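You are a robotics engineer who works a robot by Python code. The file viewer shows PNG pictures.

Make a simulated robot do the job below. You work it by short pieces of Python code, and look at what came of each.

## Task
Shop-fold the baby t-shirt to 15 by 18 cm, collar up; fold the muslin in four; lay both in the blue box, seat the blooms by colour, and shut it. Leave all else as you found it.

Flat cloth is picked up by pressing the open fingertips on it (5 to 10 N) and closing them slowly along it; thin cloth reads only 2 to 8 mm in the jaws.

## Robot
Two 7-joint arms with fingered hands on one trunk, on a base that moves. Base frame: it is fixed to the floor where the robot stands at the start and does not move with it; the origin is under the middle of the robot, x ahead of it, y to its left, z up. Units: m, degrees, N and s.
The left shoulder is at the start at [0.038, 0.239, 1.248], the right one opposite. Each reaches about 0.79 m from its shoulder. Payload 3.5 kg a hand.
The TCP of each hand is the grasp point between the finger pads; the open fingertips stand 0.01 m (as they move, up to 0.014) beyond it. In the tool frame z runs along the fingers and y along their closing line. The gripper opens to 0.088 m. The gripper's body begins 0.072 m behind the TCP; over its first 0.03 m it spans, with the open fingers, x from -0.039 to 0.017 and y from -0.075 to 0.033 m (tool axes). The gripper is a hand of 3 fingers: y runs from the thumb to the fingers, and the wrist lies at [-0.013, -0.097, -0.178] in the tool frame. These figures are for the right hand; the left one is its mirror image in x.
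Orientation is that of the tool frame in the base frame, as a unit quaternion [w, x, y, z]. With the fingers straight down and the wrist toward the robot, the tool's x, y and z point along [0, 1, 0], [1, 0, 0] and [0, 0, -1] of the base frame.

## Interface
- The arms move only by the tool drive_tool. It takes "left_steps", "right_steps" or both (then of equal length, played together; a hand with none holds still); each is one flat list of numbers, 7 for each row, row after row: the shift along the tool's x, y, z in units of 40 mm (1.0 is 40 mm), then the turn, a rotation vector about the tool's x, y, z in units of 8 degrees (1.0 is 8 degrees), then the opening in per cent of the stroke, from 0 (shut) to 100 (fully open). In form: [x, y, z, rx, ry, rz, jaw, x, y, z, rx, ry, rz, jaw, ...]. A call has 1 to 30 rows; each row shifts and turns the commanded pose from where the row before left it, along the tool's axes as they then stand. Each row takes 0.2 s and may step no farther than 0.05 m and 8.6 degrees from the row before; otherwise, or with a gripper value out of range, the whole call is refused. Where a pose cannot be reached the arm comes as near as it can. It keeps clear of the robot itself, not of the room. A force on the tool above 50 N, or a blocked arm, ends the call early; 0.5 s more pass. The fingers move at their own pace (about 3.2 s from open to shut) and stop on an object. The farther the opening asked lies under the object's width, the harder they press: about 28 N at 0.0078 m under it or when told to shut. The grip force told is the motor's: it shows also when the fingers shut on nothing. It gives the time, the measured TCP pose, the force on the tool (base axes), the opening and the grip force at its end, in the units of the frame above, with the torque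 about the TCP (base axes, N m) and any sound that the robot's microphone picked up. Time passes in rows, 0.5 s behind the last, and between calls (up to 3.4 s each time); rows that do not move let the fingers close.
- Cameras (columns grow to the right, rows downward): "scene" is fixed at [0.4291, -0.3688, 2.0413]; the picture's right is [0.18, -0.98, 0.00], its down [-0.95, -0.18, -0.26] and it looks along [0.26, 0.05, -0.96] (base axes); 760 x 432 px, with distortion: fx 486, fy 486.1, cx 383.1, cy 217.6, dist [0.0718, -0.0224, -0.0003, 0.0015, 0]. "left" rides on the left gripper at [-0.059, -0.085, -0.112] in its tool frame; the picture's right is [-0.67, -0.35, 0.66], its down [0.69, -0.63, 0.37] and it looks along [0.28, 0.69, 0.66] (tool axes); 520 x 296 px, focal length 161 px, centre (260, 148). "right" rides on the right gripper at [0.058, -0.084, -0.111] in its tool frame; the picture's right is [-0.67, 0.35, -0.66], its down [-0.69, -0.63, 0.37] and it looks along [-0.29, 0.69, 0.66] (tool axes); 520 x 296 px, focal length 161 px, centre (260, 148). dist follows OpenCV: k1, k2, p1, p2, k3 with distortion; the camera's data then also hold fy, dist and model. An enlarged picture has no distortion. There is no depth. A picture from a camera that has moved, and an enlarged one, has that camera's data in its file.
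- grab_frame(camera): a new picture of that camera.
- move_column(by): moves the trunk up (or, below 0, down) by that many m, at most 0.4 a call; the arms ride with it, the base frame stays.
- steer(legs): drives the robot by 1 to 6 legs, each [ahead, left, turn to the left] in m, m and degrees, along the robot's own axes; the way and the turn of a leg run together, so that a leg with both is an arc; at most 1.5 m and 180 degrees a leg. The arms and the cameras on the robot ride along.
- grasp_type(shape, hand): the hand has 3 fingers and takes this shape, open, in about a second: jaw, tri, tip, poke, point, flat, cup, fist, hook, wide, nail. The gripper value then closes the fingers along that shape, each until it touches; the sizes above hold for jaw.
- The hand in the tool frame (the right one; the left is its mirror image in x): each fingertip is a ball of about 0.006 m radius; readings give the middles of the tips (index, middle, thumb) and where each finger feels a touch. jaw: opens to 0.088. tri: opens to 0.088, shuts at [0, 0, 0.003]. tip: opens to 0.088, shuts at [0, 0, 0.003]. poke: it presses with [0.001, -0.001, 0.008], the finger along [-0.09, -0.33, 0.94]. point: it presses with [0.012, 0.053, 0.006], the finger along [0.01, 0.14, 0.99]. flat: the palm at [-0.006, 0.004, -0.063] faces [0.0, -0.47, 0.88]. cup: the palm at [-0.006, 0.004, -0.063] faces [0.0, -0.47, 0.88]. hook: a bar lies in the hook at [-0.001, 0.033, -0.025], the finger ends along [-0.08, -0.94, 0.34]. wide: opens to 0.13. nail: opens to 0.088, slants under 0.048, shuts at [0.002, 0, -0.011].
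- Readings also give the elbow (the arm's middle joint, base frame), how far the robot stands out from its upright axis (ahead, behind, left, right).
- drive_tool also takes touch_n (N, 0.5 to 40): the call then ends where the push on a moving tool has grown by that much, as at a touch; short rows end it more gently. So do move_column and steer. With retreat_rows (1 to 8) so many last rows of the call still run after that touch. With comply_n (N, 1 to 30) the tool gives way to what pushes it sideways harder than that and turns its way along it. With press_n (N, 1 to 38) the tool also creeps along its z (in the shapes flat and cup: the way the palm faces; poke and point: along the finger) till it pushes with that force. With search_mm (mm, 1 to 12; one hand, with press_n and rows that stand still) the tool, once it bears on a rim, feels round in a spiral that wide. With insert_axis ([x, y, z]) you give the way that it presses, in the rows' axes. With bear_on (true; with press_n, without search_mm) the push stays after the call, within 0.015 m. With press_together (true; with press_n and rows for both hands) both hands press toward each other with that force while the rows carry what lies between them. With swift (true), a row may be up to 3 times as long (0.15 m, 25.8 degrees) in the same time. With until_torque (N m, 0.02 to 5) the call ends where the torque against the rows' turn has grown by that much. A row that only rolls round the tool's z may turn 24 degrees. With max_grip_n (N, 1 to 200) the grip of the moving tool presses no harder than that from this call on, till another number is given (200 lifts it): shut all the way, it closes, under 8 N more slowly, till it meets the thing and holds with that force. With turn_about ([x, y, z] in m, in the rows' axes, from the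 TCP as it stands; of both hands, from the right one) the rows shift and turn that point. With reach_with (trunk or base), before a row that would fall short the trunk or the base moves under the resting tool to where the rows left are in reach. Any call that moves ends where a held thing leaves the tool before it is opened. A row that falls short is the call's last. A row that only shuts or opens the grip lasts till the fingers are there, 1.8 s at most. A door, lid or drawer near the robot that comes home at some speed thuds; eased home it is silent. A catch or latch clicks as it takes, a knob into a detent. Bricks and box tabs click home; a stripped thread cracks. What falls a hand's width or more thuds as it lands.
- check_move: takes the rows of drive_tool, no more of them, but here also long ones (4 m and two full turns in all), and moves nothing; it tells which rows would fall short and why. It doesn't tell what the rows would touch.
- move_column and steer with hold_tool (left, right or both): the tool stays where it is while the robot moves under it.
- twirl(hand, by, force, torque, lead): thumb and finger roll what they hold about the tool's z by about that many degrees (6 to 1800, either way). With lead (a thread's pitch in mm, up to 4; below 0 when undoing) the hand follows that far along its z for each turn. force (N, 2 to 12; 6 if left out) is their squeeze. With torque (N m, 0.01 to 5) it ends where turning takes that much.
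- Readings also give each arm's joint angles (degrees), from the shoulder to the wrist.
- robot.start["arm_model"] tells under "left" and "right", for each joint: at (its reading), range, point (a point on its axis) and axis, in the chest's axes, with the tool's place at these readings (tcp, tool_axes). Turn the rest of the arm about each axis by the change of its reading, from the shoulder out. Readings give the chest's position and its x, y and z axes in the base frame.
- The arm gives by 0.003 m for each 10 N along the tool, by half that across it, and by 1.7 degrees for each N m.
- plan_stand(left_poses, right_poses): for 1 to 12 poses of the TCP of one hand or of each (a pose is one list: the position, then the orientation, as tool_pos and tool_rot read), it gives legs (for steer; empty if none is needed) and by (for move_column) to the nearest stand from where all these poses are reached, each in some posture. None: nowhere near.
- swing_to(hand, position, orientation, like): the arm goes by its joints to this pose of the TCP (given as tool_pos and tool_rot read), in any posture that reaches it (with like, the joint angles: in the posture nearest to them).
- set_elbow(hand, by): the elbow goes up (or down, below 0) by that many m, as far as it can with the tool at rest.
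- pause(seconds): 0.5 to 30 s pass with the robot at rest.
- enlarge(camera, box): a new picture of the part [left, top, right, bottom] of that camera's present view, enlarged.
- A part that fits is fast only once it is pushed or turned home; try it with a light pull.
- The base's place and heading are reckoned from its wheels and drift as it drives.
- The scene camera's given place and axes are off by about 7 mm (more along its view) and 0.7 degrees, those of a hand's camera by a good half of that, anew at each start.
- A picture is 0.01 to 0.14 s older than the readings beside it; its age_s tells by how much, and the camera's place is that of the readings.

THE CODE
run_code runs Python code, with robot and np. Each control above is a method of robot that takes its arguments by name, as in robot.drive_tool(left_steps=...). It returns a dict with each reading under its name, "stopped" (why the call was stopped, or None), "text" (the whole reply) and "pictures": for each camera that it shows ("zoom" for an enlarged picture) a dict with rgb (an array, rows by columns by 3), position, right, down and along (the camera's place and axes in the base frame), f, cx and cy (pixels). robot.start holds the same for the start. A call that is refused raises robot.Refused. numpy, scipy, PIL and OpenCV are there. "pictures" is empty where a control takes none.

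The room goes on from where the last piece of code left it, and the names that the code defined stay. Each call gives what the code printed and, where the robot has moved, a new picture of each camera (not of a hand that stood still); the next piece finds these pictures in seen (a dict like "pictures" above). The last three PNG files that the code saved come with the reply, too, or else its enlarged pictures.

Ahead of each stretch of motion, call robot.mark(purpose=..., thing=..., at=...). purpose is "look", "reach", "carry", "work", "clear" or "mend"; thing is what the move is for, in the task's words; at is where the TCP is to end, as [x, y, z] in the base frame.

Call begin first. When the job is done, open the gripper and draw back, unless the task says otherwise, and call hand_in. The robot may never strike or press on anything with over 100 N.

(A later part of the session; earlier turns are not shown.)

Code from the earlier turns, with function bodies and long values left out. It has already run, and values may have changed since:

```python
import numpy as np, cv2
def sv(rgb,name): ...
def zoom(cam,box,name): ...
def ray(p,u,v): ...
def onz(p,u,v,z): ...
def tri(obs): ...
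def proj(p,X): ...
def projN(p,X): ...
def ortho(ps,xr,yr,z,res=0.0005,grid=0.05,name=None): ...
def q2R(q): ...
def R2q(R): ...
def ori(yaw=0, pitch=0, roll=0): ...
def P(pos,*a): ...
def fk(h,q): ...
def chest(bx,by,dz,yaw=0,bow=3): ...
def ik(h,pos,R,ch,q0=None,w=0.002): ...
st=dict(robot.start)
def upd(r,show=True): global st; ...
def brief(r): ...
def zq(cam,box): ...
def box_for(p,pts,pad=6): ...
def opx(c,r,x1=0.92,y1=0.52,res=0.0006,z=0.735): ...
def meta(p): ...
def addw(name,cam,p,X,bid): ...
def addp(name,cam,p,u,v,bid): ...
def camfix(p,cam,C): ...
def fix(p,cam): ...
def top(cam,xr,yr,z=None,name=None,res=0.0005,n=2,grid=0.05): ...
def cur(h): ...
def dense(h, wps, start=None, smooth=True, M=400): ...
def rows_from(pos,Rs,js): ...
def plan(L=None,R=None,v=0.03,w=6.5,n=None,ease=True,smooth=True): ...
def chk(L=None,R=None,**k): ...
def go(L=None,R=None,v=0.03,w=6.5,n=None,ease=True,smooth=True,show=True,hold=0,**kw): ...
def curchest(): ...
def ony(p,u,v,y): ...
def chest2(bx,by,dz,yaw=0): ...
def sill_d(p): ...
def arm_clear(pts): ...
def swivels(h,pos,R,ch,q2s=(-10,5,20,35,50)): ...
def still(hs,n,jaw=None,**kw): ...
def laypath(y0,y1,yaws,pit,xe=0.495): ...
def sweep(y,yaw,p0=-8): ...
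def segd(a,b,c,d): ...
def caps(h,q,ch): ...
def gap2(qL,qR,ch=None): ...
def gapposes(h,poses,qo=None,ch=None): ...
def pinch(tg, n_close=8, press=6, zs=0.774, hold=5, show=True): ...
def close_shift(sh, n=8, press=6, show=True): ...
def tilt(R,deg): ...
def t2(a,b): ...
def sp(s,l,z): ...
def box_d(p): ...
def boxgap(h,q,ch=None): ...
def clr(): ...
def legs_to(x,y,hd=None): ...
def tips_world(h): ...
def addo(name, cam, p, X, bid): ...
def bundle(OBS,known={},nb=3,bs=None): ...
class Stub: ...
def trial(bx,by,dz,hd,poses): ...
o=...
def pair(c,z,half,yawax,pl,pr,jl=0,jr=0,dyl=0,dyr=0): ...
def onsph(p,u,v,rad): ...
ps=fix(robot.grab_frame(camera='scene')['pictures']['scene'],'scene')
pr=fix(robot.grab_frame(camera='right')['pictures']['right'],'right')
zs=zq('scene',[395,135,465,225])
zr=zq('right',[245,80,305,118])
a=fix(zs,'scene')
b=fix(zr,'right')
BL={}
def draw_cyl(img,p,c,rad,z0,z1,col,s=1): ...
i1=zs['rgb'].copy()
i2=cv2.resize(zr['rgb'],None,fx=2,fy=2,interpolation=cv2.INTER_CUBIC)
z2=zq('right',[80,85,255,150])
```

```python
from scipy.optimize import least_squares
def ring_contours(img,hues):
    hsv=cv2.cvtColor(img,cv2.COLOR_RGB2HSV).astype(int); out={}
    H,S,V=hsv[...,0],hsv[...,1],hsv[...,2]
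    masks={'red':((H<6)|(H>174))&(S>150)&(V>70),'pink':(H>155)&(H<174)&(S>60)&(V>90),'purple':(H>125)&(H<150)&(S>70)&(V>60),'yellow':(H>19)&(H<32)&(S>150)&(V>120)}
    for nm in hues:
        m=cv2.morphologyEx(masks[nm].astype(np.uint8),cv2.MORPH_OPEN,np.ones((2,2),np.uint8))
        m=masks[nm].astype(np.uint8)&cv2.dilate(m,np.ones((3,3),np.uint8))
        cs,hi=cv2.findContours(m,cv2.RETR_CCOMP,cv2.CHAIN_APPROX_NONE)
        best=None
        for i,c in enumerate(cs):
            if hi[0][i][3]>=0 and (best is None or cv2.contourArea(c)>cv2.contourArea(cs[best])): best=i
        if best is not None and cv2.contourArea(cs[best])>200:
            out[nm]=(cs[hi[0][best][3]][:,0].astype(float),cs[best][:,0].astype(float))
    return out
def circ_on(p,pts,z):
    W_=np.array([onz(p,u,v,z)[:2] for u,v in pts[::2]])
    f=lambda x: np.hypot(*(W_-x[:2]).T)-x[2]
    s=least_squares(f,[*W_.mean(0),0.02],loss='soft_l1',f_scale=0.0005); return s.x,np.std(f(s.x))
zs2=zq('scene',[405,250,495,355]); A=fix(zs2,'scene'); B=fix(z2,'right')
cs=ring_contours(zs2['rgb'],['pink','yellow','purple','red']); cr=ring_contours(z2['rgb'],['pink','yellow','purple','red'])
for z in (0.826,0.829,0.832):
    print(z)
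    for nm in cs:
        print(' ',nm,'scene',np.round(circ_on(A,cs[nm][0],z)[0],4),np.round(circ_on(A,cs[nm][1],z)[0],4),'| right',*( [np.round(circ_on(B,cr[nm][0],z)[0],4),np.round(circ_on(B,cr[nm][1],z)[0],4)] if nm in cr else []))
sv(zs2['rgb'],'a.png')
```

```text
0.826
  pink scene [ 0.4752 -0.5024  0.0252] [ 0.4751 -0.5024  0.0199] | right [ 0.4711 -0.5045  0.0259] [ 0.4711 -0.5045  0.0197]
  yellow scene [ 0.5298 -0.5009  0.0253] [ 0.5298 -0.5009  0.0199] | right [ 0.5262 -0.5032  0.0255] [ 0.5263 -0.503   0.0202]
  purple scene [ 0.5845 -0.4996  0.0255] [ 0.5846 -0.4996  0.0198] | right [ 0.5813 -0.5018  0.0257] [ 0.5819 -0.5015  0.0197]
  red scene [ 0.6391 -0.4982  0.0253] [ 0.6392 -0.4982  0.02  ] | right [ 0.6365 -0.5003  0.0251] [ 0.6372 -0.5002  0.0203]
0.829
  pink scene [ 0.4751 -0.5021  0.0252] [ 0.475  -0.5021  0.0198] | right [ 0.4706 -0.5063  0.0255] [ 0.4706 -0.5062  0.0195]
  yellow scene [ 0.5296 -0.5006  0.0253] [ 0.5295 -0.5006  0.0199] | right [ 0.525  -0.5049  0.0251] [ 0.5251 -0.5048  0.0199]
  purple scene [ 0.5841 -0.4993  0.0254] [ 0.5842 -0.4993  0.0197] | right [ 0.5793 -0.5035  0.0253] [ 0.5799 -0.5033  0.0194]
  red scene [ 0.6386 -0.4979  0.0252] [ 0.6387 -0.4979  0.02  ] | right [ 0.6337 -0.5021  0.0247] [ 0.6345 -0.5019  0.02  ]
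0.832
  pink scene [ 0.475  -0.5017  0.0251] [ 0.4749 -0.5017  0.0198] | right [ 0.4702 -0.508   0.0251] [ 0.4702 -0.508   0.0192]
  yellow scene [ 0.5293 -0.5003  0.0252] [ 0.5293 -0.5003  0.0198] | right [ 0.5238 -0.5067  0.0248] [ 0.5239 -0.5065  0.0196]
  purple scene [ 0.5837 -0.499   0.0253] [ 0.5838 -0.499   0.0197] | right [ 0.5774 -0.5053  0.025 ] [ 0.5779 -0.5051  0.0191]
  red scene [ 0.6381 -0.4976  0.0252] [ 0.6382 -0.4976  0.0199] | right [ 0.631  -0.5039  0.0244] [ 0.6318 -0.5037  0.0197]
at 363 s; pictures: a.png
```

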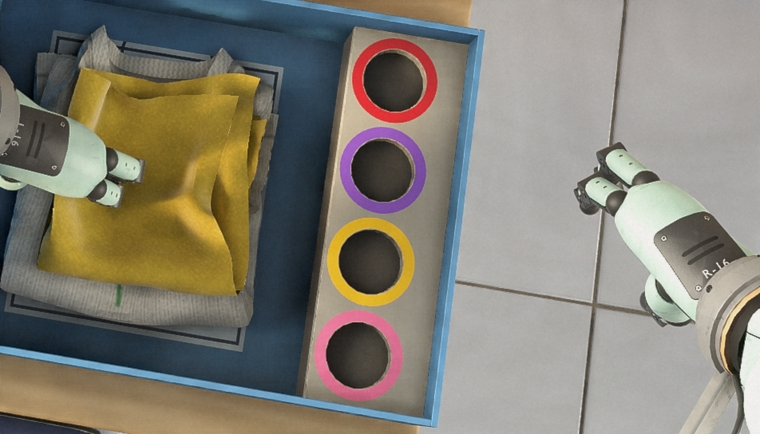

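```python
from scipy.spatial.transform import Rotation as Rot, Slerp
SK={'pink':np.array([0.4751,-0.5022,0.828]),'yellow':np.array([0.5297,-0.5007,0.828]),'purple':np.array([0.5843,-0.4994,0.828]),'red':np.array([0.6388,-0.498,0.828])}
c0=caps('right',np.array(st['right_joint angles']),curchest()); print([(np.round(a,2),np.round(b,2),r_) for a,b,r_ in c0])
for dz in (-0.2,-0.15,-0.092,-0.04,0): print(dz,chest2(0,0,dz,0)[0],np.round(np.degrees(np.arcsin(chest2(0,0,dz,0)[1][0,2])),1))
def boxd(p,lo,hi): return np.linalg.norm(np.maximum(0,np.maximum(np.array(lo)-p,p-np.array(hi))))
def envclear(h,q,ch,base):
    out=dict(wall=9,shelf=9,body=9,box=9)
    for i,(a,b,r_) in enumerate(caps(h,q,ch)):
        for t in np.linspace(0,1,7):
            p=a+(b-a)*t
            out['wall']=min(out['wall'],1.045-p[0]-r_)
            out['shelf']=min(out['shelf'],boxd(p,(0.82,-0.73,1.15),(1.1,0.6,1.8))-r_)
            if i>0 and p[2]<1.12: out['body']=min(out['body'],np.hypot(p[0]-base[0],p[1]-base[1])-0.2-r_)
            if i in (0,1,2,5): out['box']=min(out['box'],boxd(p,(0.437,-0.55,0),(0.672,-0.245,0.861))-r_)
    return out
def simpath(h,ws,ch,q,base,step=0.04):
    res=dict(wall=9,shelf=9,body=9,box=9,err=0); Q=[]
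    for i,(p,Rr) in enumerate(ws):
        p=np.array(p,float)
        if i==0: sub=[(p,Rr)]
        else:
            p0,R0_=np.array(ws[i-1][0],float),ws[i-1][1]; n=max(1,int(np.ceil(np.linalg.norm(p-p0)/step)))
            sl=Slerp([0,1],Rot.concatenate([R0_,Rr])); sub=[(p0+(p-p0)*k/n,sl(k/n)) for k in range(1,n+1)]
        for pp,RR_ in sub:
            o=ik(h,pp,RR_,ch,q); q=o[0]; res['err']=max(res['err'],o[1])
            for k,v in envclear(h,q,ch,base).items(): res[k]=min(res[k],v)
        Q.append(np.round(q))
    return {k:round(float(v),3) for k,v in res.items()},Q
print(type(ori(0)))
```

```text
[(array([ 0.22, -0.49,  1.15]), array([ 0.25, -0.76,  1.27]), 0.055), (array([ 0.25, -0.76,  1.27]), array([ 0.48, -0.69,  1.11]), 0.05), (array([ 0.48, -0.69,  1.11]), array([ 0.52, -0.67,  1.05]), 0.055), (array([ 0.53, -0.65,  1.03]), array([ 0.55, -0.63,  0.96]), 0.04), (array([ 0.55, -0.63,  0.96]), array([ 0.55, -0.63,  0.93]), 0.015), (array([ 0.45, -0.63,  1.04]), array([ 0.47, -0.66,  1.07]), 0.022)]
-0.2 [0.0412 0.     1.0443] 14.6
-0.15 [0.0282 0.     1.0943] 11.7
-0.092 [0.013  0.     1.1523] 8.4
-0.04 [-0.0006  0.      1.2043] 5.3
0 [-0.011   0.      1.2443] 3.0
<class 'scipy.spatial.transform._rotation.Rotation'>
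at 363 s; pictures: none, as the robot has not moved
```

```python
import time
def bloomws(yp,ys):
    ws=[]
    for nm in ['pink','purple','yellow','red']:
        b_=BL[nm]; s_=SK[nm]; y1=yp[nm]; y2=ys[nm]
        ws+=[((b_[0],b_[1],0.86),ori(y1)),((b_[0],b_[1],0.785),ori(y1)),((b_[0]-0.01,b_[1]-0.01,0.89),ori(y1)),((s_[0],s_[1],0.90),ori(y2)),((s_[0],s_[1],0.838),ori(y2)),((s_[0],s_[1],0.89),ori(y2))]
    return ws
yp=dict(pink=75,purple=75,yellow=65,red=50); ys=dict(pink=60,purple=62,yellow=62,red=68)
ws=bloomws(yp,ys); t0=time.time()
for bx,by,hd,dz in [(0.52,-0.90,65,-0.092),(0.55,-0.92,75,-0.092),(0.48,-0.90,75,-0.092),(0.48,-0.90,60,-0.092),(0.55,-0.92,60,-0.092),(0.58,-0.92,70,-0.092)]:
    ch=chest2(bx,by,dz,hd)
    for q0 in ([45,10,-40,80,45,-100,85],[45,25,-50,90,60,-100,80]):
        res,Q=simpath('right',ws,ch,np.array(q0,float),(bx,by),step=0.06)
        print((bx,by,hd,dz),res,'\n    start',Q[1],'pinkS',Q[4],'red',Q[19],'redS',Q[22])
print(time.time()-t0)
```

```text
(0.52, -0.9, 65, -0.092) {'wall': -0.007, 'shelf': 0.016, 'body': -0.021, 'box': 0.042, 'err': 0.0} 
    start [ 49.  19. -42.  81.  40. -83.  66.] pinkS [  63.  -17.  -69.   78.   59. -135.  143.] red [ 64.  37. -62.  67.  53. -71.  87.] redS [  71.   18.  -77.  106.   65. -117.  134.]
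(0.52, -0.9, 65, -0.092) {'wall': -0.007, 'shelf': 0.015, 'body': -0.002, 'box': 0.042, 'err': 0.0} 
    start [ 53.  23. -50.  81.  44. -80.  72.] pinkS [  63.  -17.  -69.   78.   59. -135.  143.] red [ 64.  37. -62.  67.  53. -71.  87.] redS [  71.   18.  -77.  106.   65. -117.  134.]
(0.55, -0.92, 75, -0.092) {'wall': -0.049, 'shelf': -0.011, 'body': -0.017, 'box': 0.042, 'err': 0.0} 
    start [ 44.  24. -37.  88.  40. -89.  73.] pinkS [  60.  -16.  -62.   75.   55. -139.  145.] red [ 60.  49. -64.  78.  55. -75. 100.] redS [  74.   23.  -80.  107.   71. -120.  145.]
(0.55, -0.92, 75, -0.092) {'wall': -0.049, 'shelf': -0.011, 'body': 0.003, 'box': 0.042, 'err': 0.0} 
    start [ 48.  30. -46.  88.  44. -86.  80.] pinkS [  60.  -16.  -62.   75.   55. -139.  145.] red [ 60.  49. -64.  78.  55. -75. 100.] redS [  74.   23.  -80.  107.   71. -120.  145.]
(0.48, -0.9, 75, -0.092) {'wall': 0.032, 'shelf': 0.024, 'body': -0.043, 'box': 0.042, 'err': 0.0} 
    start [ 38.  32. -31.  92.  43. -84.  65.] pinkS [  39.  -13.  -53.   94.   37. -145.  128.] red [ 40.  36. -19.  75.  40. -81.  69.] redS [  34.   15.  -42.  117.   45. -133.  107.]
(0.48, -0.9, 75, -0.092) {'wall': 0.032, 'shelf': 0.024, 'body': -0.032, 'box': 0.042, 'err': 0.0} 
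    start [ 43.  38. -41.  92.  47. -81.  72.] pinkS [  42.  -11.  -54.   94.   43. -147.  134.] red [ 40.  38. -21.  75.  42. -81.  71.] redS [  36.   17.  -44.  117.   47. -133.  110.]
(0.48, -0.9, 60, -0.092) {'wall': 0.032, 'shelf': 0.024, 'body': -0.015, 'box': 0.042, 'err': 0.0} 
    start [ 53.  17. -42.  73.  42. -76.  57.] pinkS [  58.  -16.  -67.   82.   51. -133.  133.] red [ 63.  25. -47.  51.  47. -66.  68.] redS [  57.   14.  -63.  104.   54. -118.  113.]
(0.48, -0.9, 60, -0.092) {'wall': 0.032, 'shelf': 0.024, 'body': -0.011, 'box': 0.042, 'err': 0.0} 
    start [ 57.  21. -50.  73.  46. -73.  62.] pinkS [  58.  -16.  -67.   82.   51. -133.  133.] red [ 63.  25. -47.  51.  47. -66.  68.] redS [  57.   14.  -63.  104.   54. -118.  113.]
(0.55, -0.92, 60, -0.092) {'wall': 0.005, 'shelf': -0.055, 'body': 0.002, 'box': 0.042, 'err': 0.008} 
    start [ 57.   8. -46.  68.  39. -78.  65.] pinkS [  98.  -21.  -90.   65.   81. -102.  145.] red [  86.   25. -102.   53.   72.  -53.   95.] redS [ 104.    7. -103.   93.   75.  -84.  140.]
(0.55, -0.92, 60, -0.092) {'wall': 0.005, 'shelf': -0.055, 'body': 0.013, 'box': 0.042, 'err': 0.008} 
    start [ 61.  12. -54.  68.  43. -76.  70.] pinkS [  98.  -21.  -90.   65.   81. -102.  145.] red [  86.   25. -102.   53.   72.  -53.   95.] redS [ 104.    7. -103.   93.   75.  -84.  140.]
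(0.58, -0.92, 70, -0.092) {'wall': -0.058, 'shelf': -0.055, 'body': 0.001, 'box': 0.042, 'err': 0.0} 
    start [ 49.  16. -43.  81.  38. -88.  75.] pinkS [  86.  -21.  -81.   61.   76. -118.  150.] red [ 75.  41. -86.  74.  61. -69. 108.] redS [  90.   14.  -93.   99.   75. -105.  147.]
(0.58, -0.92, 70, -0.092) {'wall': -0.058, 'shelf': -0.055, 'body': 0.007, 'box': 0.042, 'err': 0.0} 
    start [ 54.  21. -51.  82.  43. -85.  81.] pinkS [  86.  -21.  -81.   61.   76. -118.  150.] red [ 75.  41. -86.  74.  61. -69. 108.] redS [  90.   14.  -93.   99.   75. -105.  147.]
19.161890029907227
at 363 s; pictures: none, as the robot has not moved
```

```python
top('scene',(0.0,0.5),(-0.62,0.12),z=0.95,name='a.png',res=0.0007)
# profile of the right hand in its own y-z plane, seen by the left camera
pR_,RR_=cur('right'); pl=fix(robot.grab_frame(camera='left')['pictures']['left'],'left')
u=proj(pl,pR_+np.array([0,0,0.05])); print(u)
zz=zq('left',[int(u[0]-45),max(0,int(u[1]-35)),int(u[0]+45),max(0,int(u[1]-35))+75]); Z=fix(zz,'left')
ys_=np.arange(-0.11,0.09,0.0003); zs_=np.arange(-0.13,0.02,0.0003)
Y,Zz=np.meshgrid(ys_,zs_); P3=pR_+RR_.apply(np.stack([0*Y,Y,Zz],-1).reshape(-1,3))
d=P3-np.array(Z['position']); al=d@np.array(Z['along']); U=Z['cx']+Z['f']*(d@np.array(Z['right']))/al; V=Z['cy']+Z['f']*(d@np.array(Z['down']))/al
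im=cv2.remap(zz['rgb'],U.reshape(Y.shape).astype(np.float32),V.reshape(Y.shape).astype(np.float32),cv2.INTER_CUBIC)
for y in np.arange(-0.10,0.09,0.02):
    i=int((y+0.11)/0.0003); im[:,i]=(255,0,0); cv2.putText(im,'%.2f'%y,(i+2,12),0,0.35,(255,255,255))
for z in np.arange(-0.12,0.02,0.02):
    i=int((z+0.13)/0.0003); im[i]=(255,0,0); cv2.putText(im,'%.2f'%z,(2,i-2),0,0.35,(255,255,255))
sv(im,'b.png'); print(st['right_fingertips'])
zoom('right',[0,0,140,260],'c.png')
```

```text
[127.4228  11.631 ]
[[0.005, 0.0302, 0.0029], [-0.0106, 0.0298, 0.0025], [0.0, -0.0308, 0.0016]]
(296, 520, 3)
at 363 s; pictures: a.png, b.png, c.png
```

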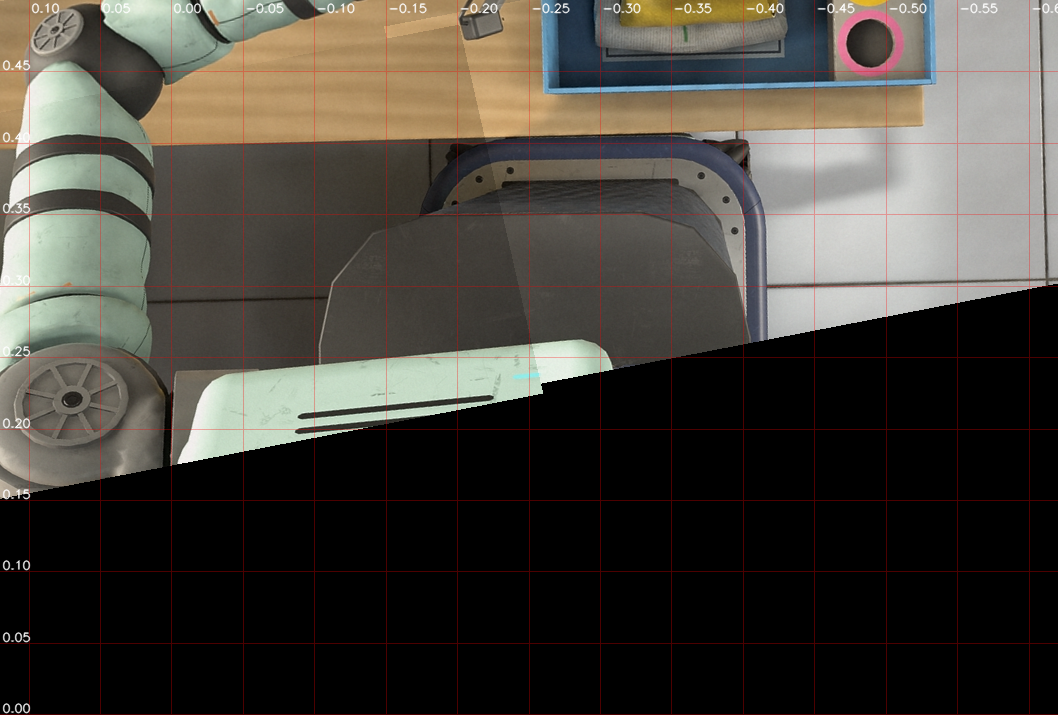

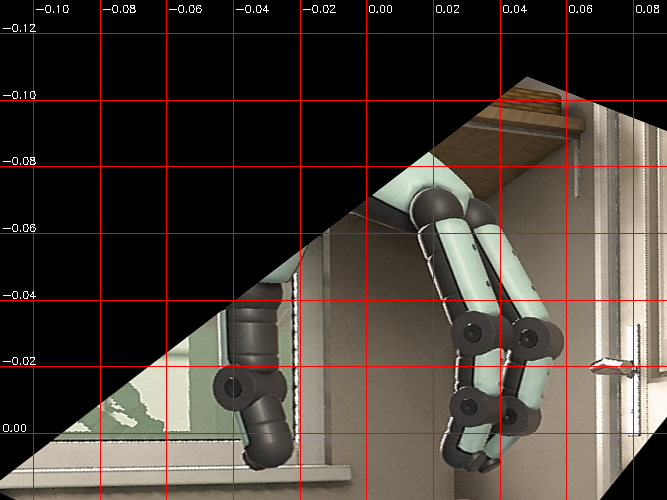

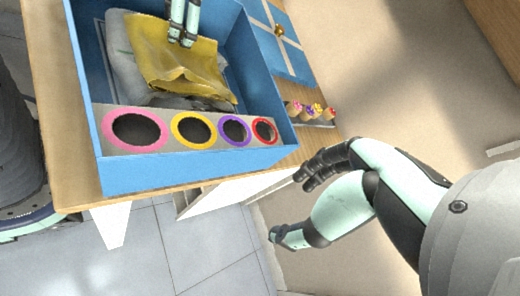

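```python
yp=dict(pink=60,purple=78,yellow=30,red=18); ys=dict(pink=62,purple=64,yellow=62,red=76)
def bloomws(yp,ys):
    ws=[]
    for nm in ['pink','purple','yellow','red']:
        b_=BL[nm]; s_=SK[nm]; y1=yp[nm]; y2=ys[nm]
        ws+=[((b_[0]-0.01,b_[1],0.84),ori(y1)),((b_[0],b_[1],0.785),ori(y1)),((b_[0]-0.01,b_[1]-0.005,0.84),ori(y1)),((0.72,-0.44,0.905),ori((y1+y2)/2)),((s_[0],s_[1],0.90),ori(y2)),((s_[0],s_[1],0.838),ori(y2)),((s_[0],s_[1],0.89),ori(y2)),((0.72,-0.44,0.89),ori(y2))]
    return ws
ws=bloomws(yp,ys); t0=time.time()
for bx,by,hd,dz in [(0.17,-0.12,35,-0.14),(0.17,-0.17,35,-0.14),(0.17,-0.20,35,-0.092),(0.17,-0.20,45,-0.092),(0.17,-0.15,45,-0.092),(0.17,-0.22,28,-0.13),(0.17,-0.247,35,-0.092)]:
    ch=chest2(bx,by,dz,hd)
    res,Q=simpath('right',ws,ch,np.array([50,40,-55,90,70,-80,30.]),(bx,by),step=0.06)
    print((bx,by,hd,dz),res,'\n    pink',Q[1],'pinkS',Q[5],'purple',Q[9],'\n    red',Q[25],'redS',Q[29])
print(time.time()-t0)
```

```text
(0.17, -0.12, 35, -0.14) {'wall': 0.032, 'shelf': 0.056, 'body': 0.112, 'box': -0.003, 'err': 0.0} 
    pink [  -0.   49.   40.   83.  107. -100.  -24.] pinkS [ -45.   13.   74.  122.  141. -123.  -29.] purple [  17.   57.   34.   55.  115. -114.  -45.] 
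    red [ 31.  55.  26.  48.  69. -73.  -4.] redS [ -26.   41.   63.   99.  139. -127.  -28.]
(0.17, -0.17, 35, -0.14) {'wall': 0.032, 'shelf': 0.056, 'body': 0.096, 'box': -0.01, 'err': 0.0} 
    pink [  1.  48.  34.  89. 103. -95. -18.] pinkS [ -45.    9.   70.  133.  136. -118.  -25.] purple [  17.   54.   30.   64.  113. -110.  -38.] 
    red [ 32.  51.  23.  55.  65. -74.   4.] redS [ -24.   38.   60.  109.  135. -124.  -21.]
(0.17, -0.2, 35, -0.092) {'wall': 0.032, 'shelf': 0.056, 'body': 0.105, 'box': 0.031, 'err': 0.0} 
    pink [  1.  49.  21.  85.  97. -81. -23.] pinkS [-51.  10.  53. 134. 117. -98. -35.] purple [ 19.  51.  19.  58. 108. -98. -46.] 
    red [ 35.  47.  16.  45.  60. -63.   0.] redS [ -25.   37.   48.  109.  122. -110.  -29.]
(0.17, -0.2, 45, -0.092) {'wall': 0.032, 'shelf': 0.056, 'body': 0.055, 'box': 0.022, 'err': 0.0} 
    pink [-11.  41.  40.  88.  98. -88. -25.] pinkS [ -53.   -3.   64.  130.  124. -106.  -40.] purple [   3.   50.   37.   63.  109. -101.  -45.] 
    red [ 18.  50.  32.  54.  62. -67.   1.] redS [ -35.   28.   60.  109.  126. -113.  -33.]
(0.17, -0.15, 45, -0.092) {'wall': 0.032, 'shelf': 0.056, 'body': 0.07, 'box': 0.031, 'err': 0.0} 
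    pink [-12.  42.  46.  82. 102. -92. -31.] pinkS [ -52.    0.   69.  120.  130. -112.  -43.] purple [   3.   53.   41.   54.  112. -106.  -52.] 
    red [ 17.  53.  35.  47.  68. -66.  -8.] redS [ -36.   31.   63.   99.  130. -116.  -39.]
(0.17, -0.22, 28, -0.13) {'wall': 0.032, 'shelf': 0.056, 'body': 0.171, 'box': 0.031, 'err': 0.01} 
    pink [ 13.  56.   7.  89.  99. -78. -14.] pinkS [-63.  35.  45. 142. 113. -69. -34.] purple [ 30.  62.  -9.  63. 120. -85. -42.] 
    red [ 46.  49.  -3.  48.  65. -65.  12.] redS [ -19.   47.   41.  115.  124. -106.  -21.]
(0.17, -0.247, 35, -0.092) {'wall': 0.032, 'shelf': 0.056, 'body': 0.139, 'box': 0.031, 'err': 0.013} 
    pink [  3.  52.  12.  88.  94. -74. -17.] pinkS [-61.  21.  39. 141. 105. -74. -35.] purple [ 19.  60.  -1.  63. 116. -81. -45.] 
    red [ 37.  49.   1.  48.  62. -60.  11.] redS [-28.  42.  40. 115. 116. -96. -28.]
7.168819189071655
at 363 s; pictures: none, as the robot has not moved
```

```python
def ride(h,bx,by,hd):
    x0,y0,h0=st['robot x, y, heading']; p,Rr=cur(h); dR=Rot.from_euler('z',hd-h0,degrees=True)
    return np.array([bx,by,0])+dR.apply(p-np.array([x0,y0,0])), dR*Rr
qn=np.array(st['right_joint angles'])
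for bx,by,hd,dz in [(0.175,-0.14,33,-0.092),(0.175,-0.17,33,-0.092),(0.175,-0.17,30,-0.092)]:
    ch=chest2(bx,by,dz,hd); s0=ride('right',bx,by,hd); print(np.round(s0[0],3))
    lid=[((0.80,-0.2,0.88),ori(40)),((0.88,-0.125,0.79),ori(30)),((0.87,-0.13,0.84),ori(30)),((0.75,-0.22,0.91),ori(31)),((0.555,-0.398,0.93),ori(33)),((0.555,-0.398,0.88),ori(33))]
    for q0 in (qn,np.array([20,70,-20,115,110,-65,-10.])):
        res,Q=simpath('right',[s0]+ws+lid,ch,q0,(bx,by),step=0.05)
        print((bx,by,hd,dz),res,'\n    start',Q[0],'pink',Q[2],'pinkS',Q[6],'purple',Q[10],'\n    red',Q[26],'redS',Q[30],'lid',Q[34],Q[-1])
```

```text
[ 0.709 -0.253  0.925]
(0.175, -0.14, 33, -0.092) {'wall': 0.032, 'shelf': 0.057, 'body': 0.145, 'box': 0.022, 'err': 0.017} 
    start [ 20. 115. -39. 122. 128. -23. -24.] pink [  3.  88. -30.  79. 149. -38. -62.] pinkS [-57.  20.  53. 124. 124. -91. -47.] purple [ 19.  58.  12.  49. 118. -96. -55.] 
    red [ 36.  52.  12.  37.  70. -60. -10.] redS [ -29.   43.   49.  100.  127. -109.  -39.] lid [ 34.  35.  -5.  77.  51. -75.  31.] [-64.  45.  41. 142.  82. -50.  11.]
(0.175, -0.14, 33, -0.092) {'wall': 0.032, 'shelf': 0.057, 'body': 0.144, 'box': 0.022, 'err': 0.017} 
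    start [ -9.  76.  16. 120. 107. -70.   5.] pink [ -3.  59.  15.  79. 109. -73. -34.] pinkS [-57.  19.  53. 124. 124. -92. -46.] purple [ 20.  58.  12.  49. 117. -96. -55.] 
    red [ 36.  52.  12.  37.  69. -60. -10.] redS [ -28.   42.   49.  100.  127. -109.  -38.] lid [ 34.  35.  -4.  77.  51. -75.  31.] [-64.  45.  41. 142.  82. -50.  11.]
[ 0.709 -0.283  0.925]
(0.175, -0.17, 33, -0.092) {'wall': 0.032, 'shelf': 0.057, 'body': 0.14, 'box': 0.022, 'err': 0.027} 
    start [ 20. 115. -39. 122. 128. -23. -24.] pink [ 18.  93. -50.  83. 156. -30. -66.] pinkS [-57.  18.  50. 129. 120. -88. -43.] purple [ 19.  57.  11.  54. 115. -93. -51.] 
    red [ 36.  50.  10.  42.  66. -61.  -3.] redS [ -27.   41.   47.  105.  124. -107.  -35.] lid [ 37.  33.  -7.  74.  49. -75.  33.] [-64.  53.  38. 142.  77. -45.  19.]
(0.175, -0.17, 33, -0.092) {'wall': 0.032, 'shelf': 0.057, 'body': 0.14, 'box': 0.022, 'err': 0.027} 
    start [ -9.  76.  16. 120. 107. -70.   5.] pink [ -2.  59.  12.  82. 106. -70. -29.] pinkS [-57.  18.  50. 129. 120. -88. -43.] purple [ 19.  57.  11.  54. 115. -93. -51.] 
    red [ 36.  50.  10.  42.  66. -61.  -3.] redS [ -27.   41.   47.  105.  124. -107.  -35.] lid [ 37.  33.  -7.  74.  49. -75.  33.] [-64.  53.  38. 142.  77. -45.  19.]
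[ 0.703 -0.31   0.925]
(0.175, -0.17, 30, -0.092) {'wall': 0.032, 'shelf': 0.057, 'body': 0.16, 'box': 0.031, 'err': 0.032} 
    start [ 20. 115. -39. 122. 128. -23. -24.] pink [ 19.  87. -43.  82. 141. -35. -53.] pinkS [  77.  145. -144.  130.  162.  -22. -109.] purple [ 38.  77. -55.  53. 158. -65. -72.] 
    red [ 43.  55. -15.  37.  80. -52.  -2.] redS [-33.  54.  37. 104. 126. -88. -43.] lid [ 43.  38. -22.  70.  53. -68.  38.] [-64.  63.  36. 142.  70. -41.  28.]
(0.175, -0.17, 30, -0.092) {'wall': 0.032, 'shelf': 0.057, 'body': 0.152, 'box': 0.022, 'err': 0.025} 
    start [ -9.  76.  16. 120. 107. -70.   5.] pink [  4.  59.   6.  81. 105. -70. -29.] pinkS [-55.  22.  48. 130. 118. -87. -41.] purple [ 25.  55.   6.  52. 114. -94. -51.] 
    red [ 42.  48.   7.  37.  65. -59.  -5.] redS [ -24.   43.   43.  105.  123. -107.  -33.] lid [ 41.  30. -10.  70.  48. -74.  32.] [-64.  63.  36. 142.  70. -41.  28.]
at 363 s; pictures: none, as the robot has not moved
```

```python
L=[((0.545,-0.308,0.825),ori(-91,-2),44),((0.545,-0.306,0.86),ori(-91,-1),44),((0.54,-0.27,0.91),ori(-86),44),((0.535,-0.12,0.93),ori(-65),44),((0.525,0.02,0.93),ori(-40),44)]
t=chk(L,None)['text']
if 'every row' in t:
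    robot.mark(purpose='clear', thing='muslin', at=[0.525,0.02,0.93])
    r=go(L=L,v=0.028)
    top('scene',(0.40,0.72),(-0.58,-0.18),z=0.795,name='a.png',res=0.0004)
    zoom('right',[70,0,250,115],'c.png')
```

```text
18 rows; every row is in reach
left fingertips at the last pose, as now bent (base frame): [[0.538, 0.002, 0.926], [0.548, 0.012, 0.926], [0.505, 0.036, 0.927]]
t 367.4 stopped: None
  left [0.5238, 0.0203, 0.9306] F [0.1, -0.8, -0.7] gap 0.0372 grip 0.0 elb [0.254, 0.294, 1.145] q [10.2, 90.4, -11.1, 137.8, 89.1, -55.4, 29.3]
  right [0.55, -0.6293, 0.9256] F [0.0, -0.6, 0.9] gap 0.0471 grip 0.1 elb [0.248, -0.764, 1.264] q [19.4, 115.2, -38.6, 121.7, 126.7, -23.7, -22.5]
   left_fingertips : [[-0.005, 0.0256, 0.0035], [0.0092, 0.0251, 0.0036], [-0.0003, -0.0262, 0.0029]]
   right_fingertips : [[0.005, 0.0302, 0.0029], [-0.0106, 0.0298, 0.0025], [0.0, -0.0308, 0.0016]]
   left joints allow a turn about the tool's z of : [260.0, -20.0]
   trunk travel left (down, up) : [-0.229, 0.226]
   robot x, y, heading : [0.161, -0.2473, 0.4]
   chest position : [0.1715, -0.2463, 1.1526]
   stops so far : 1
(296, 520, 3)
at 367 s; pictures: scene, left, a.png, c.png
```

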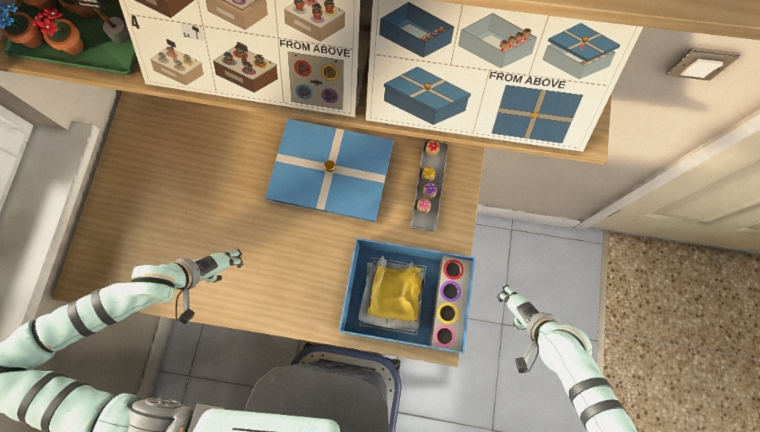

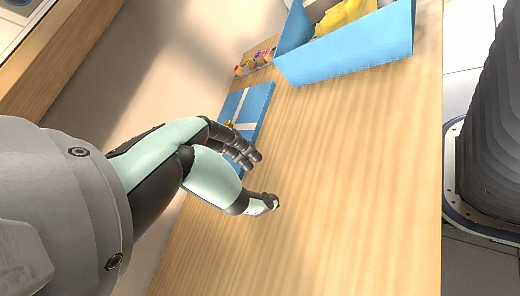

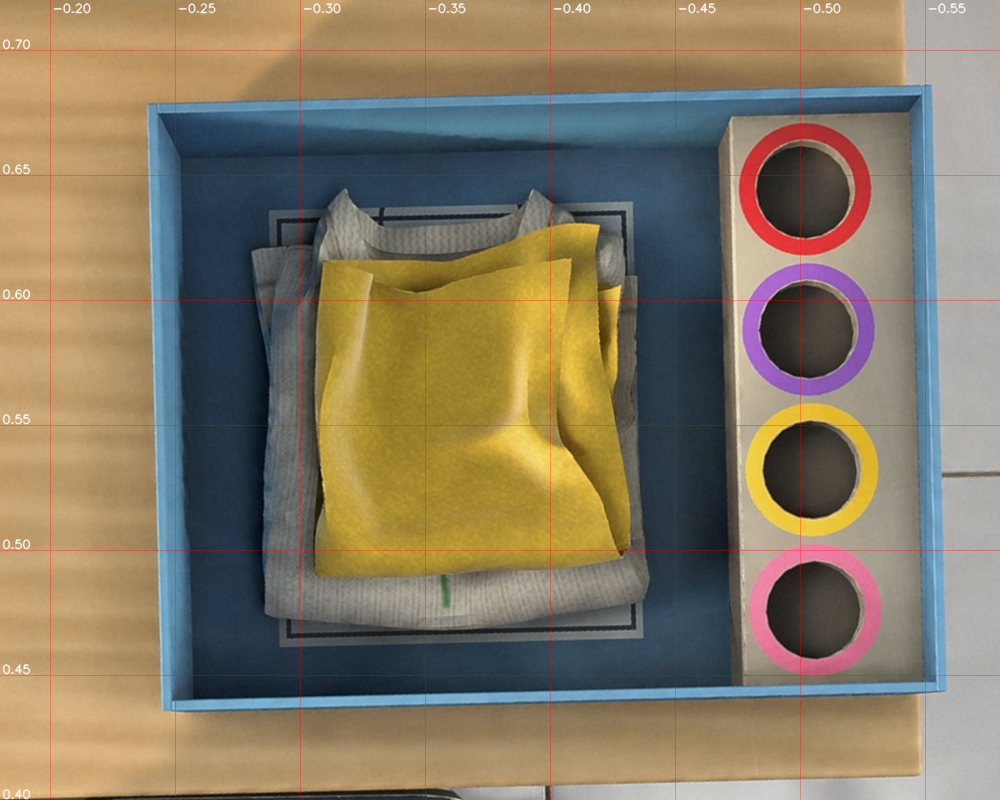

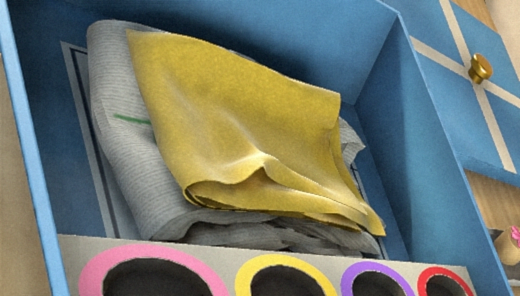

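```python
robot.mark(purpose='reach', thing='pink bloom', at=[0.803,-0.399,0.784])
r=upd(robot.set_elbow(hand='right',by=-0.19))
lg=legs_to(0.172,-0.15,33); print(lg)
r=upd(robot.steer(legs=lg))
print(clr())
```

```text
t 369.5 stopped: None
  left [0.5238, 0.0204, 0.9303] F [-0.7, -1.0, -0.6] gap 0.0372 grip 0.1 elb [0.254, 0.294, 1.145] q [10.1, 90.6, -11.0, 137.9, 89.2, -55.3, 29.3]
  right [0.5499, -0.6297, 0.9254] F [3.3, 1.3, 1.0] gap 0.0471 grip 0.0 elb [0.235, -0.773, 1.239] q [111.1, 114.6, -128.6, 122.5, 113.5, -31.0, -13.9]
   left_fingertips : [[-0.005, 0.0256, 0.0035], [0.0092, 0.0251, 0.0036], [-0.0003, -0.0262, 0.0029]]
   right_fingertips : [[0.005, 0.0302, 0.0029], [-0.0106, 0.0298, 0.0025], [0.0, -0.0308, 0.0016]]
   right hand out of reach, approached as far as the arm can : row 1
   trunk travel left (down, up) : [-0.229, 0.226]
   robot x, y, heading : [0.161, -0.2473, 0.4]
   chest position : [0.172, -0.2464, 1.1518]
   stops so far : 1
[[0.03902044567304871, 0.09126121052563131, 32.6]]
t 371.7 stopped: None
  left [0.3356, 0.2711, 0.9307] F [-0.1, 0.2, -2.0] gap 0.0372 grip 0.0 elb [-0.039, 0.359, 1.145] q [10.0, 90.6, -10.9, 137.9, 89.2, -55.3, 29.3]
  right [0.7055, -0.2639, 0.9253] F [2.5, 2.6, -0.8] gap 0.0472 grip 0.0 elb [0.516, -0.553, 1.239] q [110.9, 114.6, -128.4, 122.5, 113.6, -31.0, -13.9]
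   left_fingertips : [[-0.005, 0.0256, 0.0035], [0.0092, 0.0251, 0.0036], [-0.0003, -0.0262, 0.0029]]
   right_fingertips : [[0.005, 0.0302, 0.0029], [-0.0106, 0.0298, 0.0025], [0.0, -0.0308, 0.0016]]
   trunk travel left (down, up) : [-0.229, 0.226]
   robot x, y, heading : [0.1676, -0.1475, 32.8]
   chest position : [0.1814, -0.1426, 1.1518]
   stops so far : 1
  clearance sill/window [0.281 0.251] box R [0.269, 0.198, 0.141, 0.068, 0.059, 0.16] arms 0.364
None
at 372 s; pictures: scene, right, left
```

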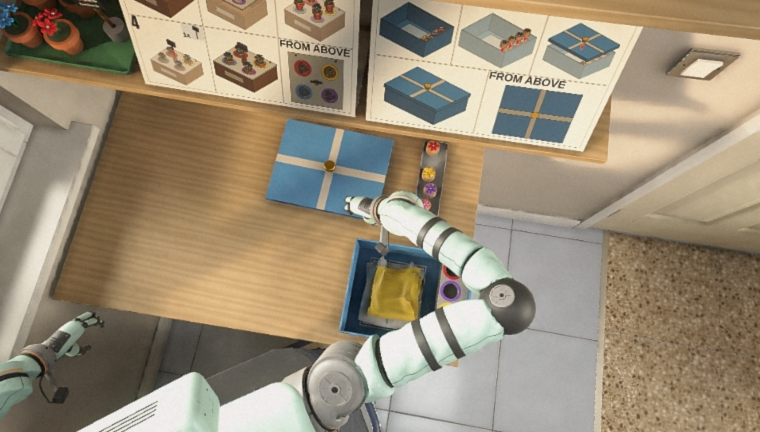

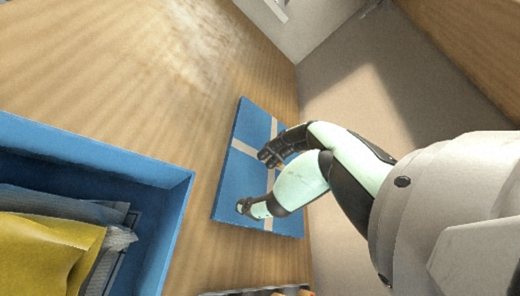

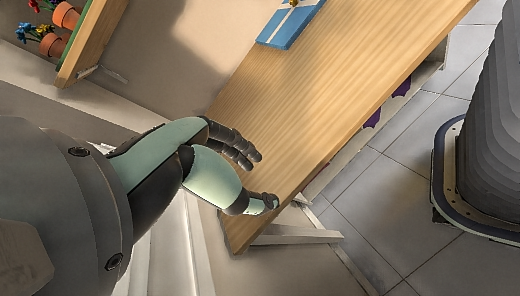

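```python
ch=curchest(); qn=np.array(st['right_joint angles']); base=st['robot x, y, heading'][:2]
def fkpos(h,q,ch):
    o=fk(h,q,ch); return o
o=fk('right',qn,ch); print([np.shape(x) for x in o])
for tgt,yaw,seed in [((0.765,-0.385,0.895),60,[0,65,10,95,108,-70,-25]),((0.765,-0.385,0.895),60,[25,65,-20,95,108,-60,-25]),((0.75,-0.37,0.91),60,[25,65,-20,95,108,-60,-25])]:
    qt=ik('right',np.array(tgt),ori(yaw),ch,np.array(seed,float))[0]; print(tgt,np.round(qt))
    for t in np.linspace(0,1,9):
        q=qn+(qt-qn)*t; c=caps('right',q,ch); e=envclear('right',q,ch,base)
        print('   ',np.round(c[4][1],3),'elbow',np.round(c[0][1],2),{k:round(float(v),3) for k,v in e.items()})
```

```text
Traceback (most recent call last):
  File "code153", line 4, in <module>
    o=fk('right',qn,ch); print([np.shape(x) for x in o])
TypeError: fk() takes 2 positional arguments but 3 were given
at 372 s; pictures: none, as the robot has not moved
```

```python
for tgt,yaw,seed in [((0.765,-0.385,0.895),60,[0,65,10,95,108,-70,-25]),((0.765,-0.385,0.895),60,[25,65,-20,95,108,-60,-25]),((0.75,-0.37,0.91),60,[25,65,-20,95,108,-60,-25])]:
    qt=ik('right',np.array(tgt),ori(yaw),ch,np.array(seed,float))[0]; print(tgt,np.round(qt))
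    for t in np.linspace(0,1,9):
        q=qn+(qt-qn)*t; c=caps('right',q,ch); e=envclear('right',q,ch,base)
        print('   ',np.round(c[4][1],3),'elbow',np.round(c[0][1],2),{k:round(float(v),3) for k,v in e.items()})
```

```text
(0.765, -0.385, 0.895) [-16.  70.  26.  99. 115. -74. -15.]
    [ 0.703 -0.264  0.928] elbow [ 0.52 -0.55  1.24] {'wall': 0.293, 'shelf': 0.093, 'body': 0.26, 'box': 0.138}
    [ 0.722 -0.255  0.931] elbow [ 0.54 -0.53  1.24] {'wall': 0.275, 'shelf': 0.071, 'body': 0.274, 'box': 0.149}
    [ 0.732 -0.233  0.928] elbow [ 0.56 -0.52  1.23] {'wall': 0.265, 'shelf': 0.058, 'body': 0.281, 'box': 0.15}
    [ 0.735 -0.209  0.92 ] elbow [ 0.58 -0.51  1.21] {'wall': 0.259, 'shelf': 0.051, 'body': 0.284, 'box': 0.144}
    [ 0.736 -0.193  0.912] elbow [ 0.58 -0.51  1.17] {'wall': 0.254, 'shelf': 0.049, 'body': 0.288, 'box': 0.138}
    [ 0.741 -0.195  0.905] elbow [ 0.58 -0.52  1.13] {'wall': 0.246, 'shelf': 0.049, 'body': 0.295, 'box': 0.132}
    [ 0.752 -0.225  0.9  ] elbow [ 0.55 -0.54  1.1 ] {'wall': 0.236, 'shelf': 0.049, 'body': 0.296, 'box': 0.128}
    [ 0.764 -0.288  0.895] elbow [ 0.52 -0.56  1.07] {'wall': 0.23, 'shelf': 0.054, 'body': 0.289, 'box': 0.123}
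    [ 0.765 -0.385  0.895] elbow [ 0.46 -0.59  1.06] {'wall': 0.239, 'shelf': 0.065, 'body': 0.279, 'box': 0.123}
(0.765, -0.385, 0.895) [-17.  72.  25.  99. 115. -72. -16.]
    [ 0.703 -0.264  0.928] elbow [ 0.52 -0.55  1.24] {'wall': 0.293, 'shelf': 0.093, 'body': 0.26, 'box': 0.138}
    [ 0.722 -0.256  0.93 ] elbow [ 0.54 -0.54  1.24] {'wall': 0.275, 'shelf': 0.071, 'body': 0.275, 'box': 0.148}
    [ 0.732 -0.236  0.927] elbow [ 0.56 -0.52  1.23] {'wall': 0.264, 'shelf': 0.058, 'body': 0.282, 'box': 0.149}
    [ 0.735 -0.214  0.918] elbow [ 0.58 -0.51  1.21] {'wall': 0.258, 'shelf': 0.052, 'body': 0.285, 'box': 0.143}
    [ 0.737 -0.199  0.91 ] elbow [ 0.58 -0.51  1.18] {'wall': 0.253, 'shelf': 0.05, 'body': 0.289, 'box': 0.135}
    [ 0.742 -0.202  0.902] elbow [ 0.57 -0.52  1.14] {'wall': 0.246, 'shelf': 0.05, 'body': 0.296, 'box': 0.129}
    [ 0.752 -0.231  0.897] elbow [ 0.55 -0.54  1.1 ] {'wall': 0.237, 'shelf': 0.052, 'body': 0.297, 'box': 0.126}
    [ 0.763 -0.291  0.893] elbow [ 0.51 -0.56  1.08] {'wall': 0.231, 'shelf': 0.056, 'body': 0.291, 'box': 0.121}
    [ 0.765 -0.385  0.895] elbow [ 0.46 -0.59  1.07] {'wall': 0.239, 'shelf': 0.065, 'body': 0.282, 'box': 0.123}
(0.75, -0.37, 0.91) [-19.  71.  28. 105. 114. -74. -10.]
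    [ 0.703 -0.264  0.928] elbow [ 0.52 -0.55  1.24] {'wall': 0.293, 'shelf': 0.093, 'body': 0.26, 'box': 0.138}
    [ 0.718 -0.253  0.931] elbow [ 0.54 -0.54  1.24] {'wall': 0.279, 'shelf': 0.074, 'body': 0.271, 'box': 0.148}
    [ 0.723 -0.23   0.927] elbow [ 0.56 -0.52  1.23] {'wall': 0.272, 'shelf': 0.064, 'body': 0.274, 'box': 0.147}
    [ 0.721 -0.205  0.919] elbow [ 0.58 -0.51  1.21] {'wall': 0.269, 'shelf': 0.06, 'body': 0.273, 'box': 0.141}
    [ 0.719 -0.189  0.912] elbow [ 0.58 -0.51  1.17] {'wall': 0.267, 'shelf': 0.06, 'body': 0.273, 'box': 0.134}
    [ 0.722 -0.19   0.908] elbow [ 0.57 -0.52  1.14] {'wall': 0.262, 'shelf': 0.06, 'body': 0.278, 'box': 0.128}
    [ 0.732 -0.217  0.906] elbow [ 0.55 -0.54  1.1 ] {'wall': 0.254, 'shelf': 0.059, 'body': 0.291, 'box': 0.126}
    [ 0.745 -0.277  0.905] elbow [ 0.51 -0.56  1.08] {'wall': 0.248, 'shelf': 0.06, 'body': 0.29, 'box': 0.127}
    [ 0.75 -0.37  0.91] elbow [ 0.46 -0.59  1.07] {'wall': 0.254, 'shelf': 0.069, 'body': 0.281, 'box': 0.13}
at 372 s; pictures: none, as the robot has not moved
```

```python
tgt=np.array((0.755,-0.38,0.905)); qt=ik('right',tgt,ori(62),ch,np.array([0,65,10,95,108,-70,-25.]))[0]; print(np.round(qt))
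print(R2q(ori(62)))
r=upd(robot.swing_to(hand='right',position=tgt.tolist(),orientation=[float(x) for x in R2q(ori(62))],like=[float(x) for x in qt]))
print(clr())
```

```text
[-17.  70.  28. 102. 116. -76. -15.]
[0.0, 0.2419218955996678, 0.9702957262759966, 0.0]
t 375.4 stopped: None
  left [0.3357, 0.2719, 0.9303] F [0.6, 0.9, -1.9] gap 0.0372 grip 0.1 elb [-0.038, 0.359, 1.147] q [10.5, 90.8, -11.6, 137.8, 89.0, -55.0, 29.3]
  right [0.7548, -0.3809, 0.9053] F [2.1, 2.2, 1.5] gap 0.0472 grip 0.1 elb [0.458, -0.591, 1.068] q [-18.4, 70.6, 28.1, 101.7, 117.0, -75.5, -15.1]
   left_fingertips : [[-0.005, 0.0256, 0.0035], [0.0092, 0.0251, 0.0036], [-0.0003, -0.0262, 0.0029]]
   right_fingertips : [[0.005, 0.0302, 0.0029], [-0.0106, 0.0298, 0.0025], [0.0, -0.0308, 0.0016]]
   trunk travel left (down, up) : [-0.229, 0.226]
   robot x, y, heading : [0.1676, -0.1475, 32.7]
   chest position : [0.1806, -0.1419, 1.1523]
   stops so far : 1
  clearance sill/window [0.28 0.25] box R [0.158, 0.163, 0.13, 0.073, 0.075, 0.139] arms 0.37
None
at 375 s; pictures: scene, right
```

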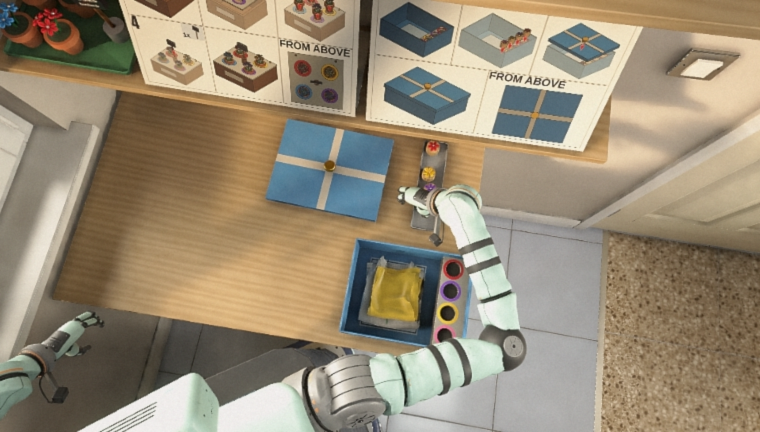

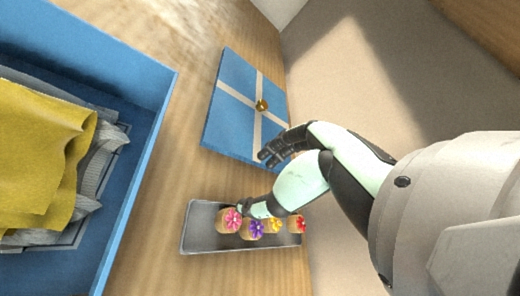

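```python
z1=zq('right',[205,190,315,255]); sv(cv2.resize(z1['rgb'],None,fx=2,fy=2,interpolation=cv2.INTER_CUBIC),'a.png')
z1b=zq('right',[140,35,300,135]); sv(cv2.resize(z1b['rgb'],None,fx=2,fy=2,interpolation=cv2.INTER_CUBIC),'b.png')
top('right',(0.60,1.02),(-0.48,-0.05),z=0.86,name='c.png',res=0.0005)
```

```text
at 375 s; pictures: a.png, b.png, c.png
```

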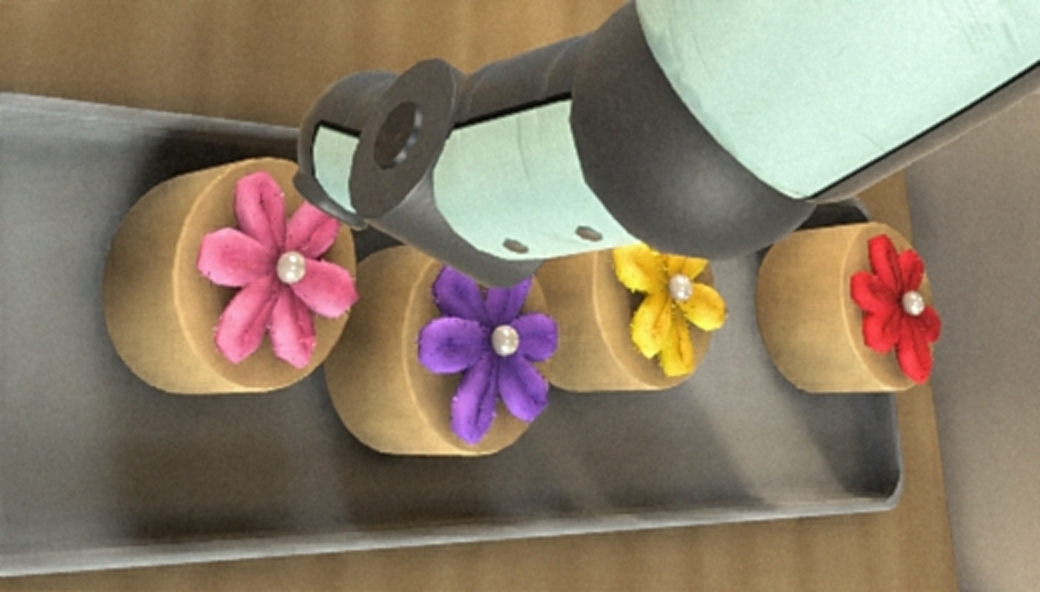

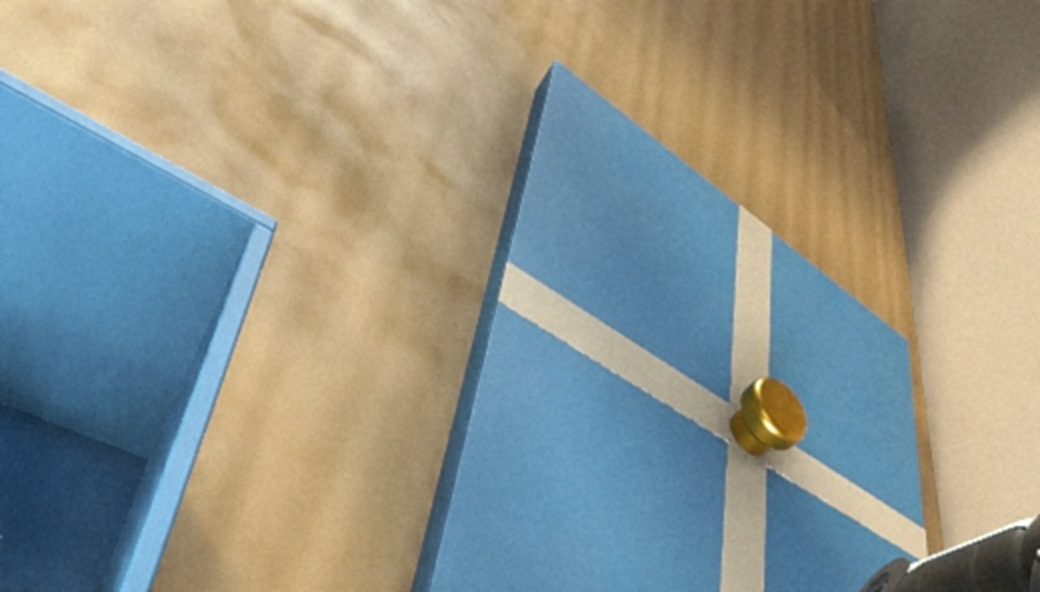

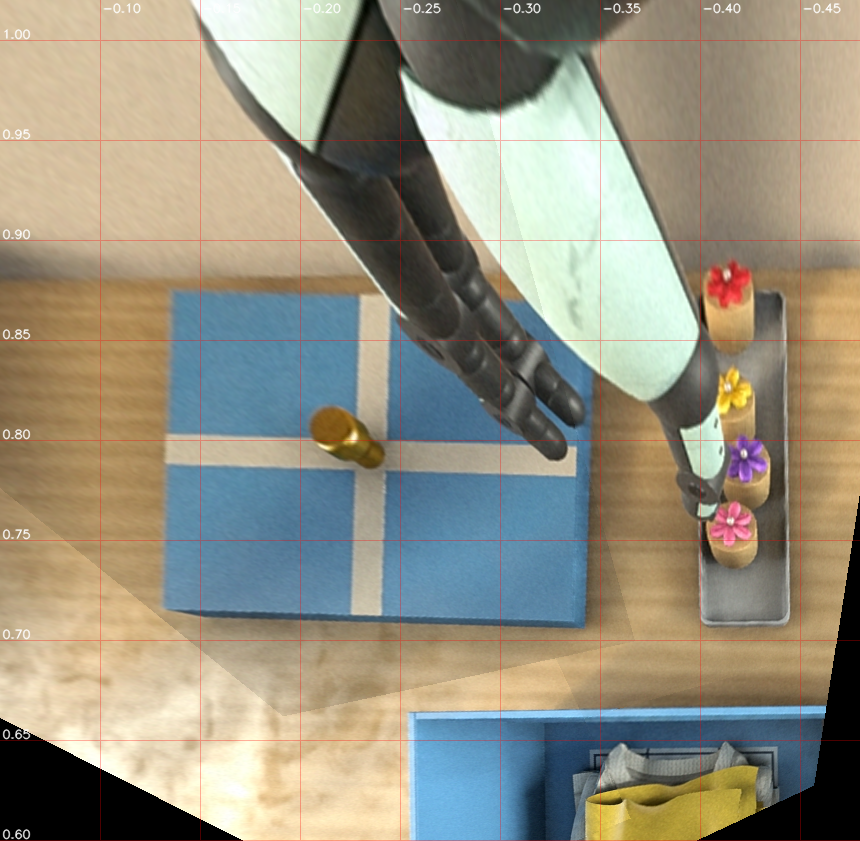

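```python
V1=fix(z1,'right'); px1={'pink':(291,268),'purple':(505,341),'yellow':(680,288),'red':(912,302)}
px1={k:(v[0]/2-0.25,v[1]/2-0.25) for k,v in px1.items()}
for z in (0.796,0.799):
    print(z,{k:np.round(onz(V1,*v,z)[:2]-BL[k][:2],4).tolist() for k,v in px1.items()})
print(onz(fix(z1b,'right'),276/2,224/2,0.86))
```

```text
0.796 {'pink': [-0.0027, -0.0087], 'purple': [-0.0023, -0.0089], 'yellow': [-0.0016, -0.0093], 'red': [-0.0015, -0.0096]}
0.799 {'pink': [-0.0047, -0.009], 'purple': [-0.0049, -0.0091], 'yellow': [-0.0048, -0.0096], 'red': [-0.0057, -0.01]}
[ 0.664 -0.255  0.86 ]
at 375 s; pictures: none, as the robot has not moved
```

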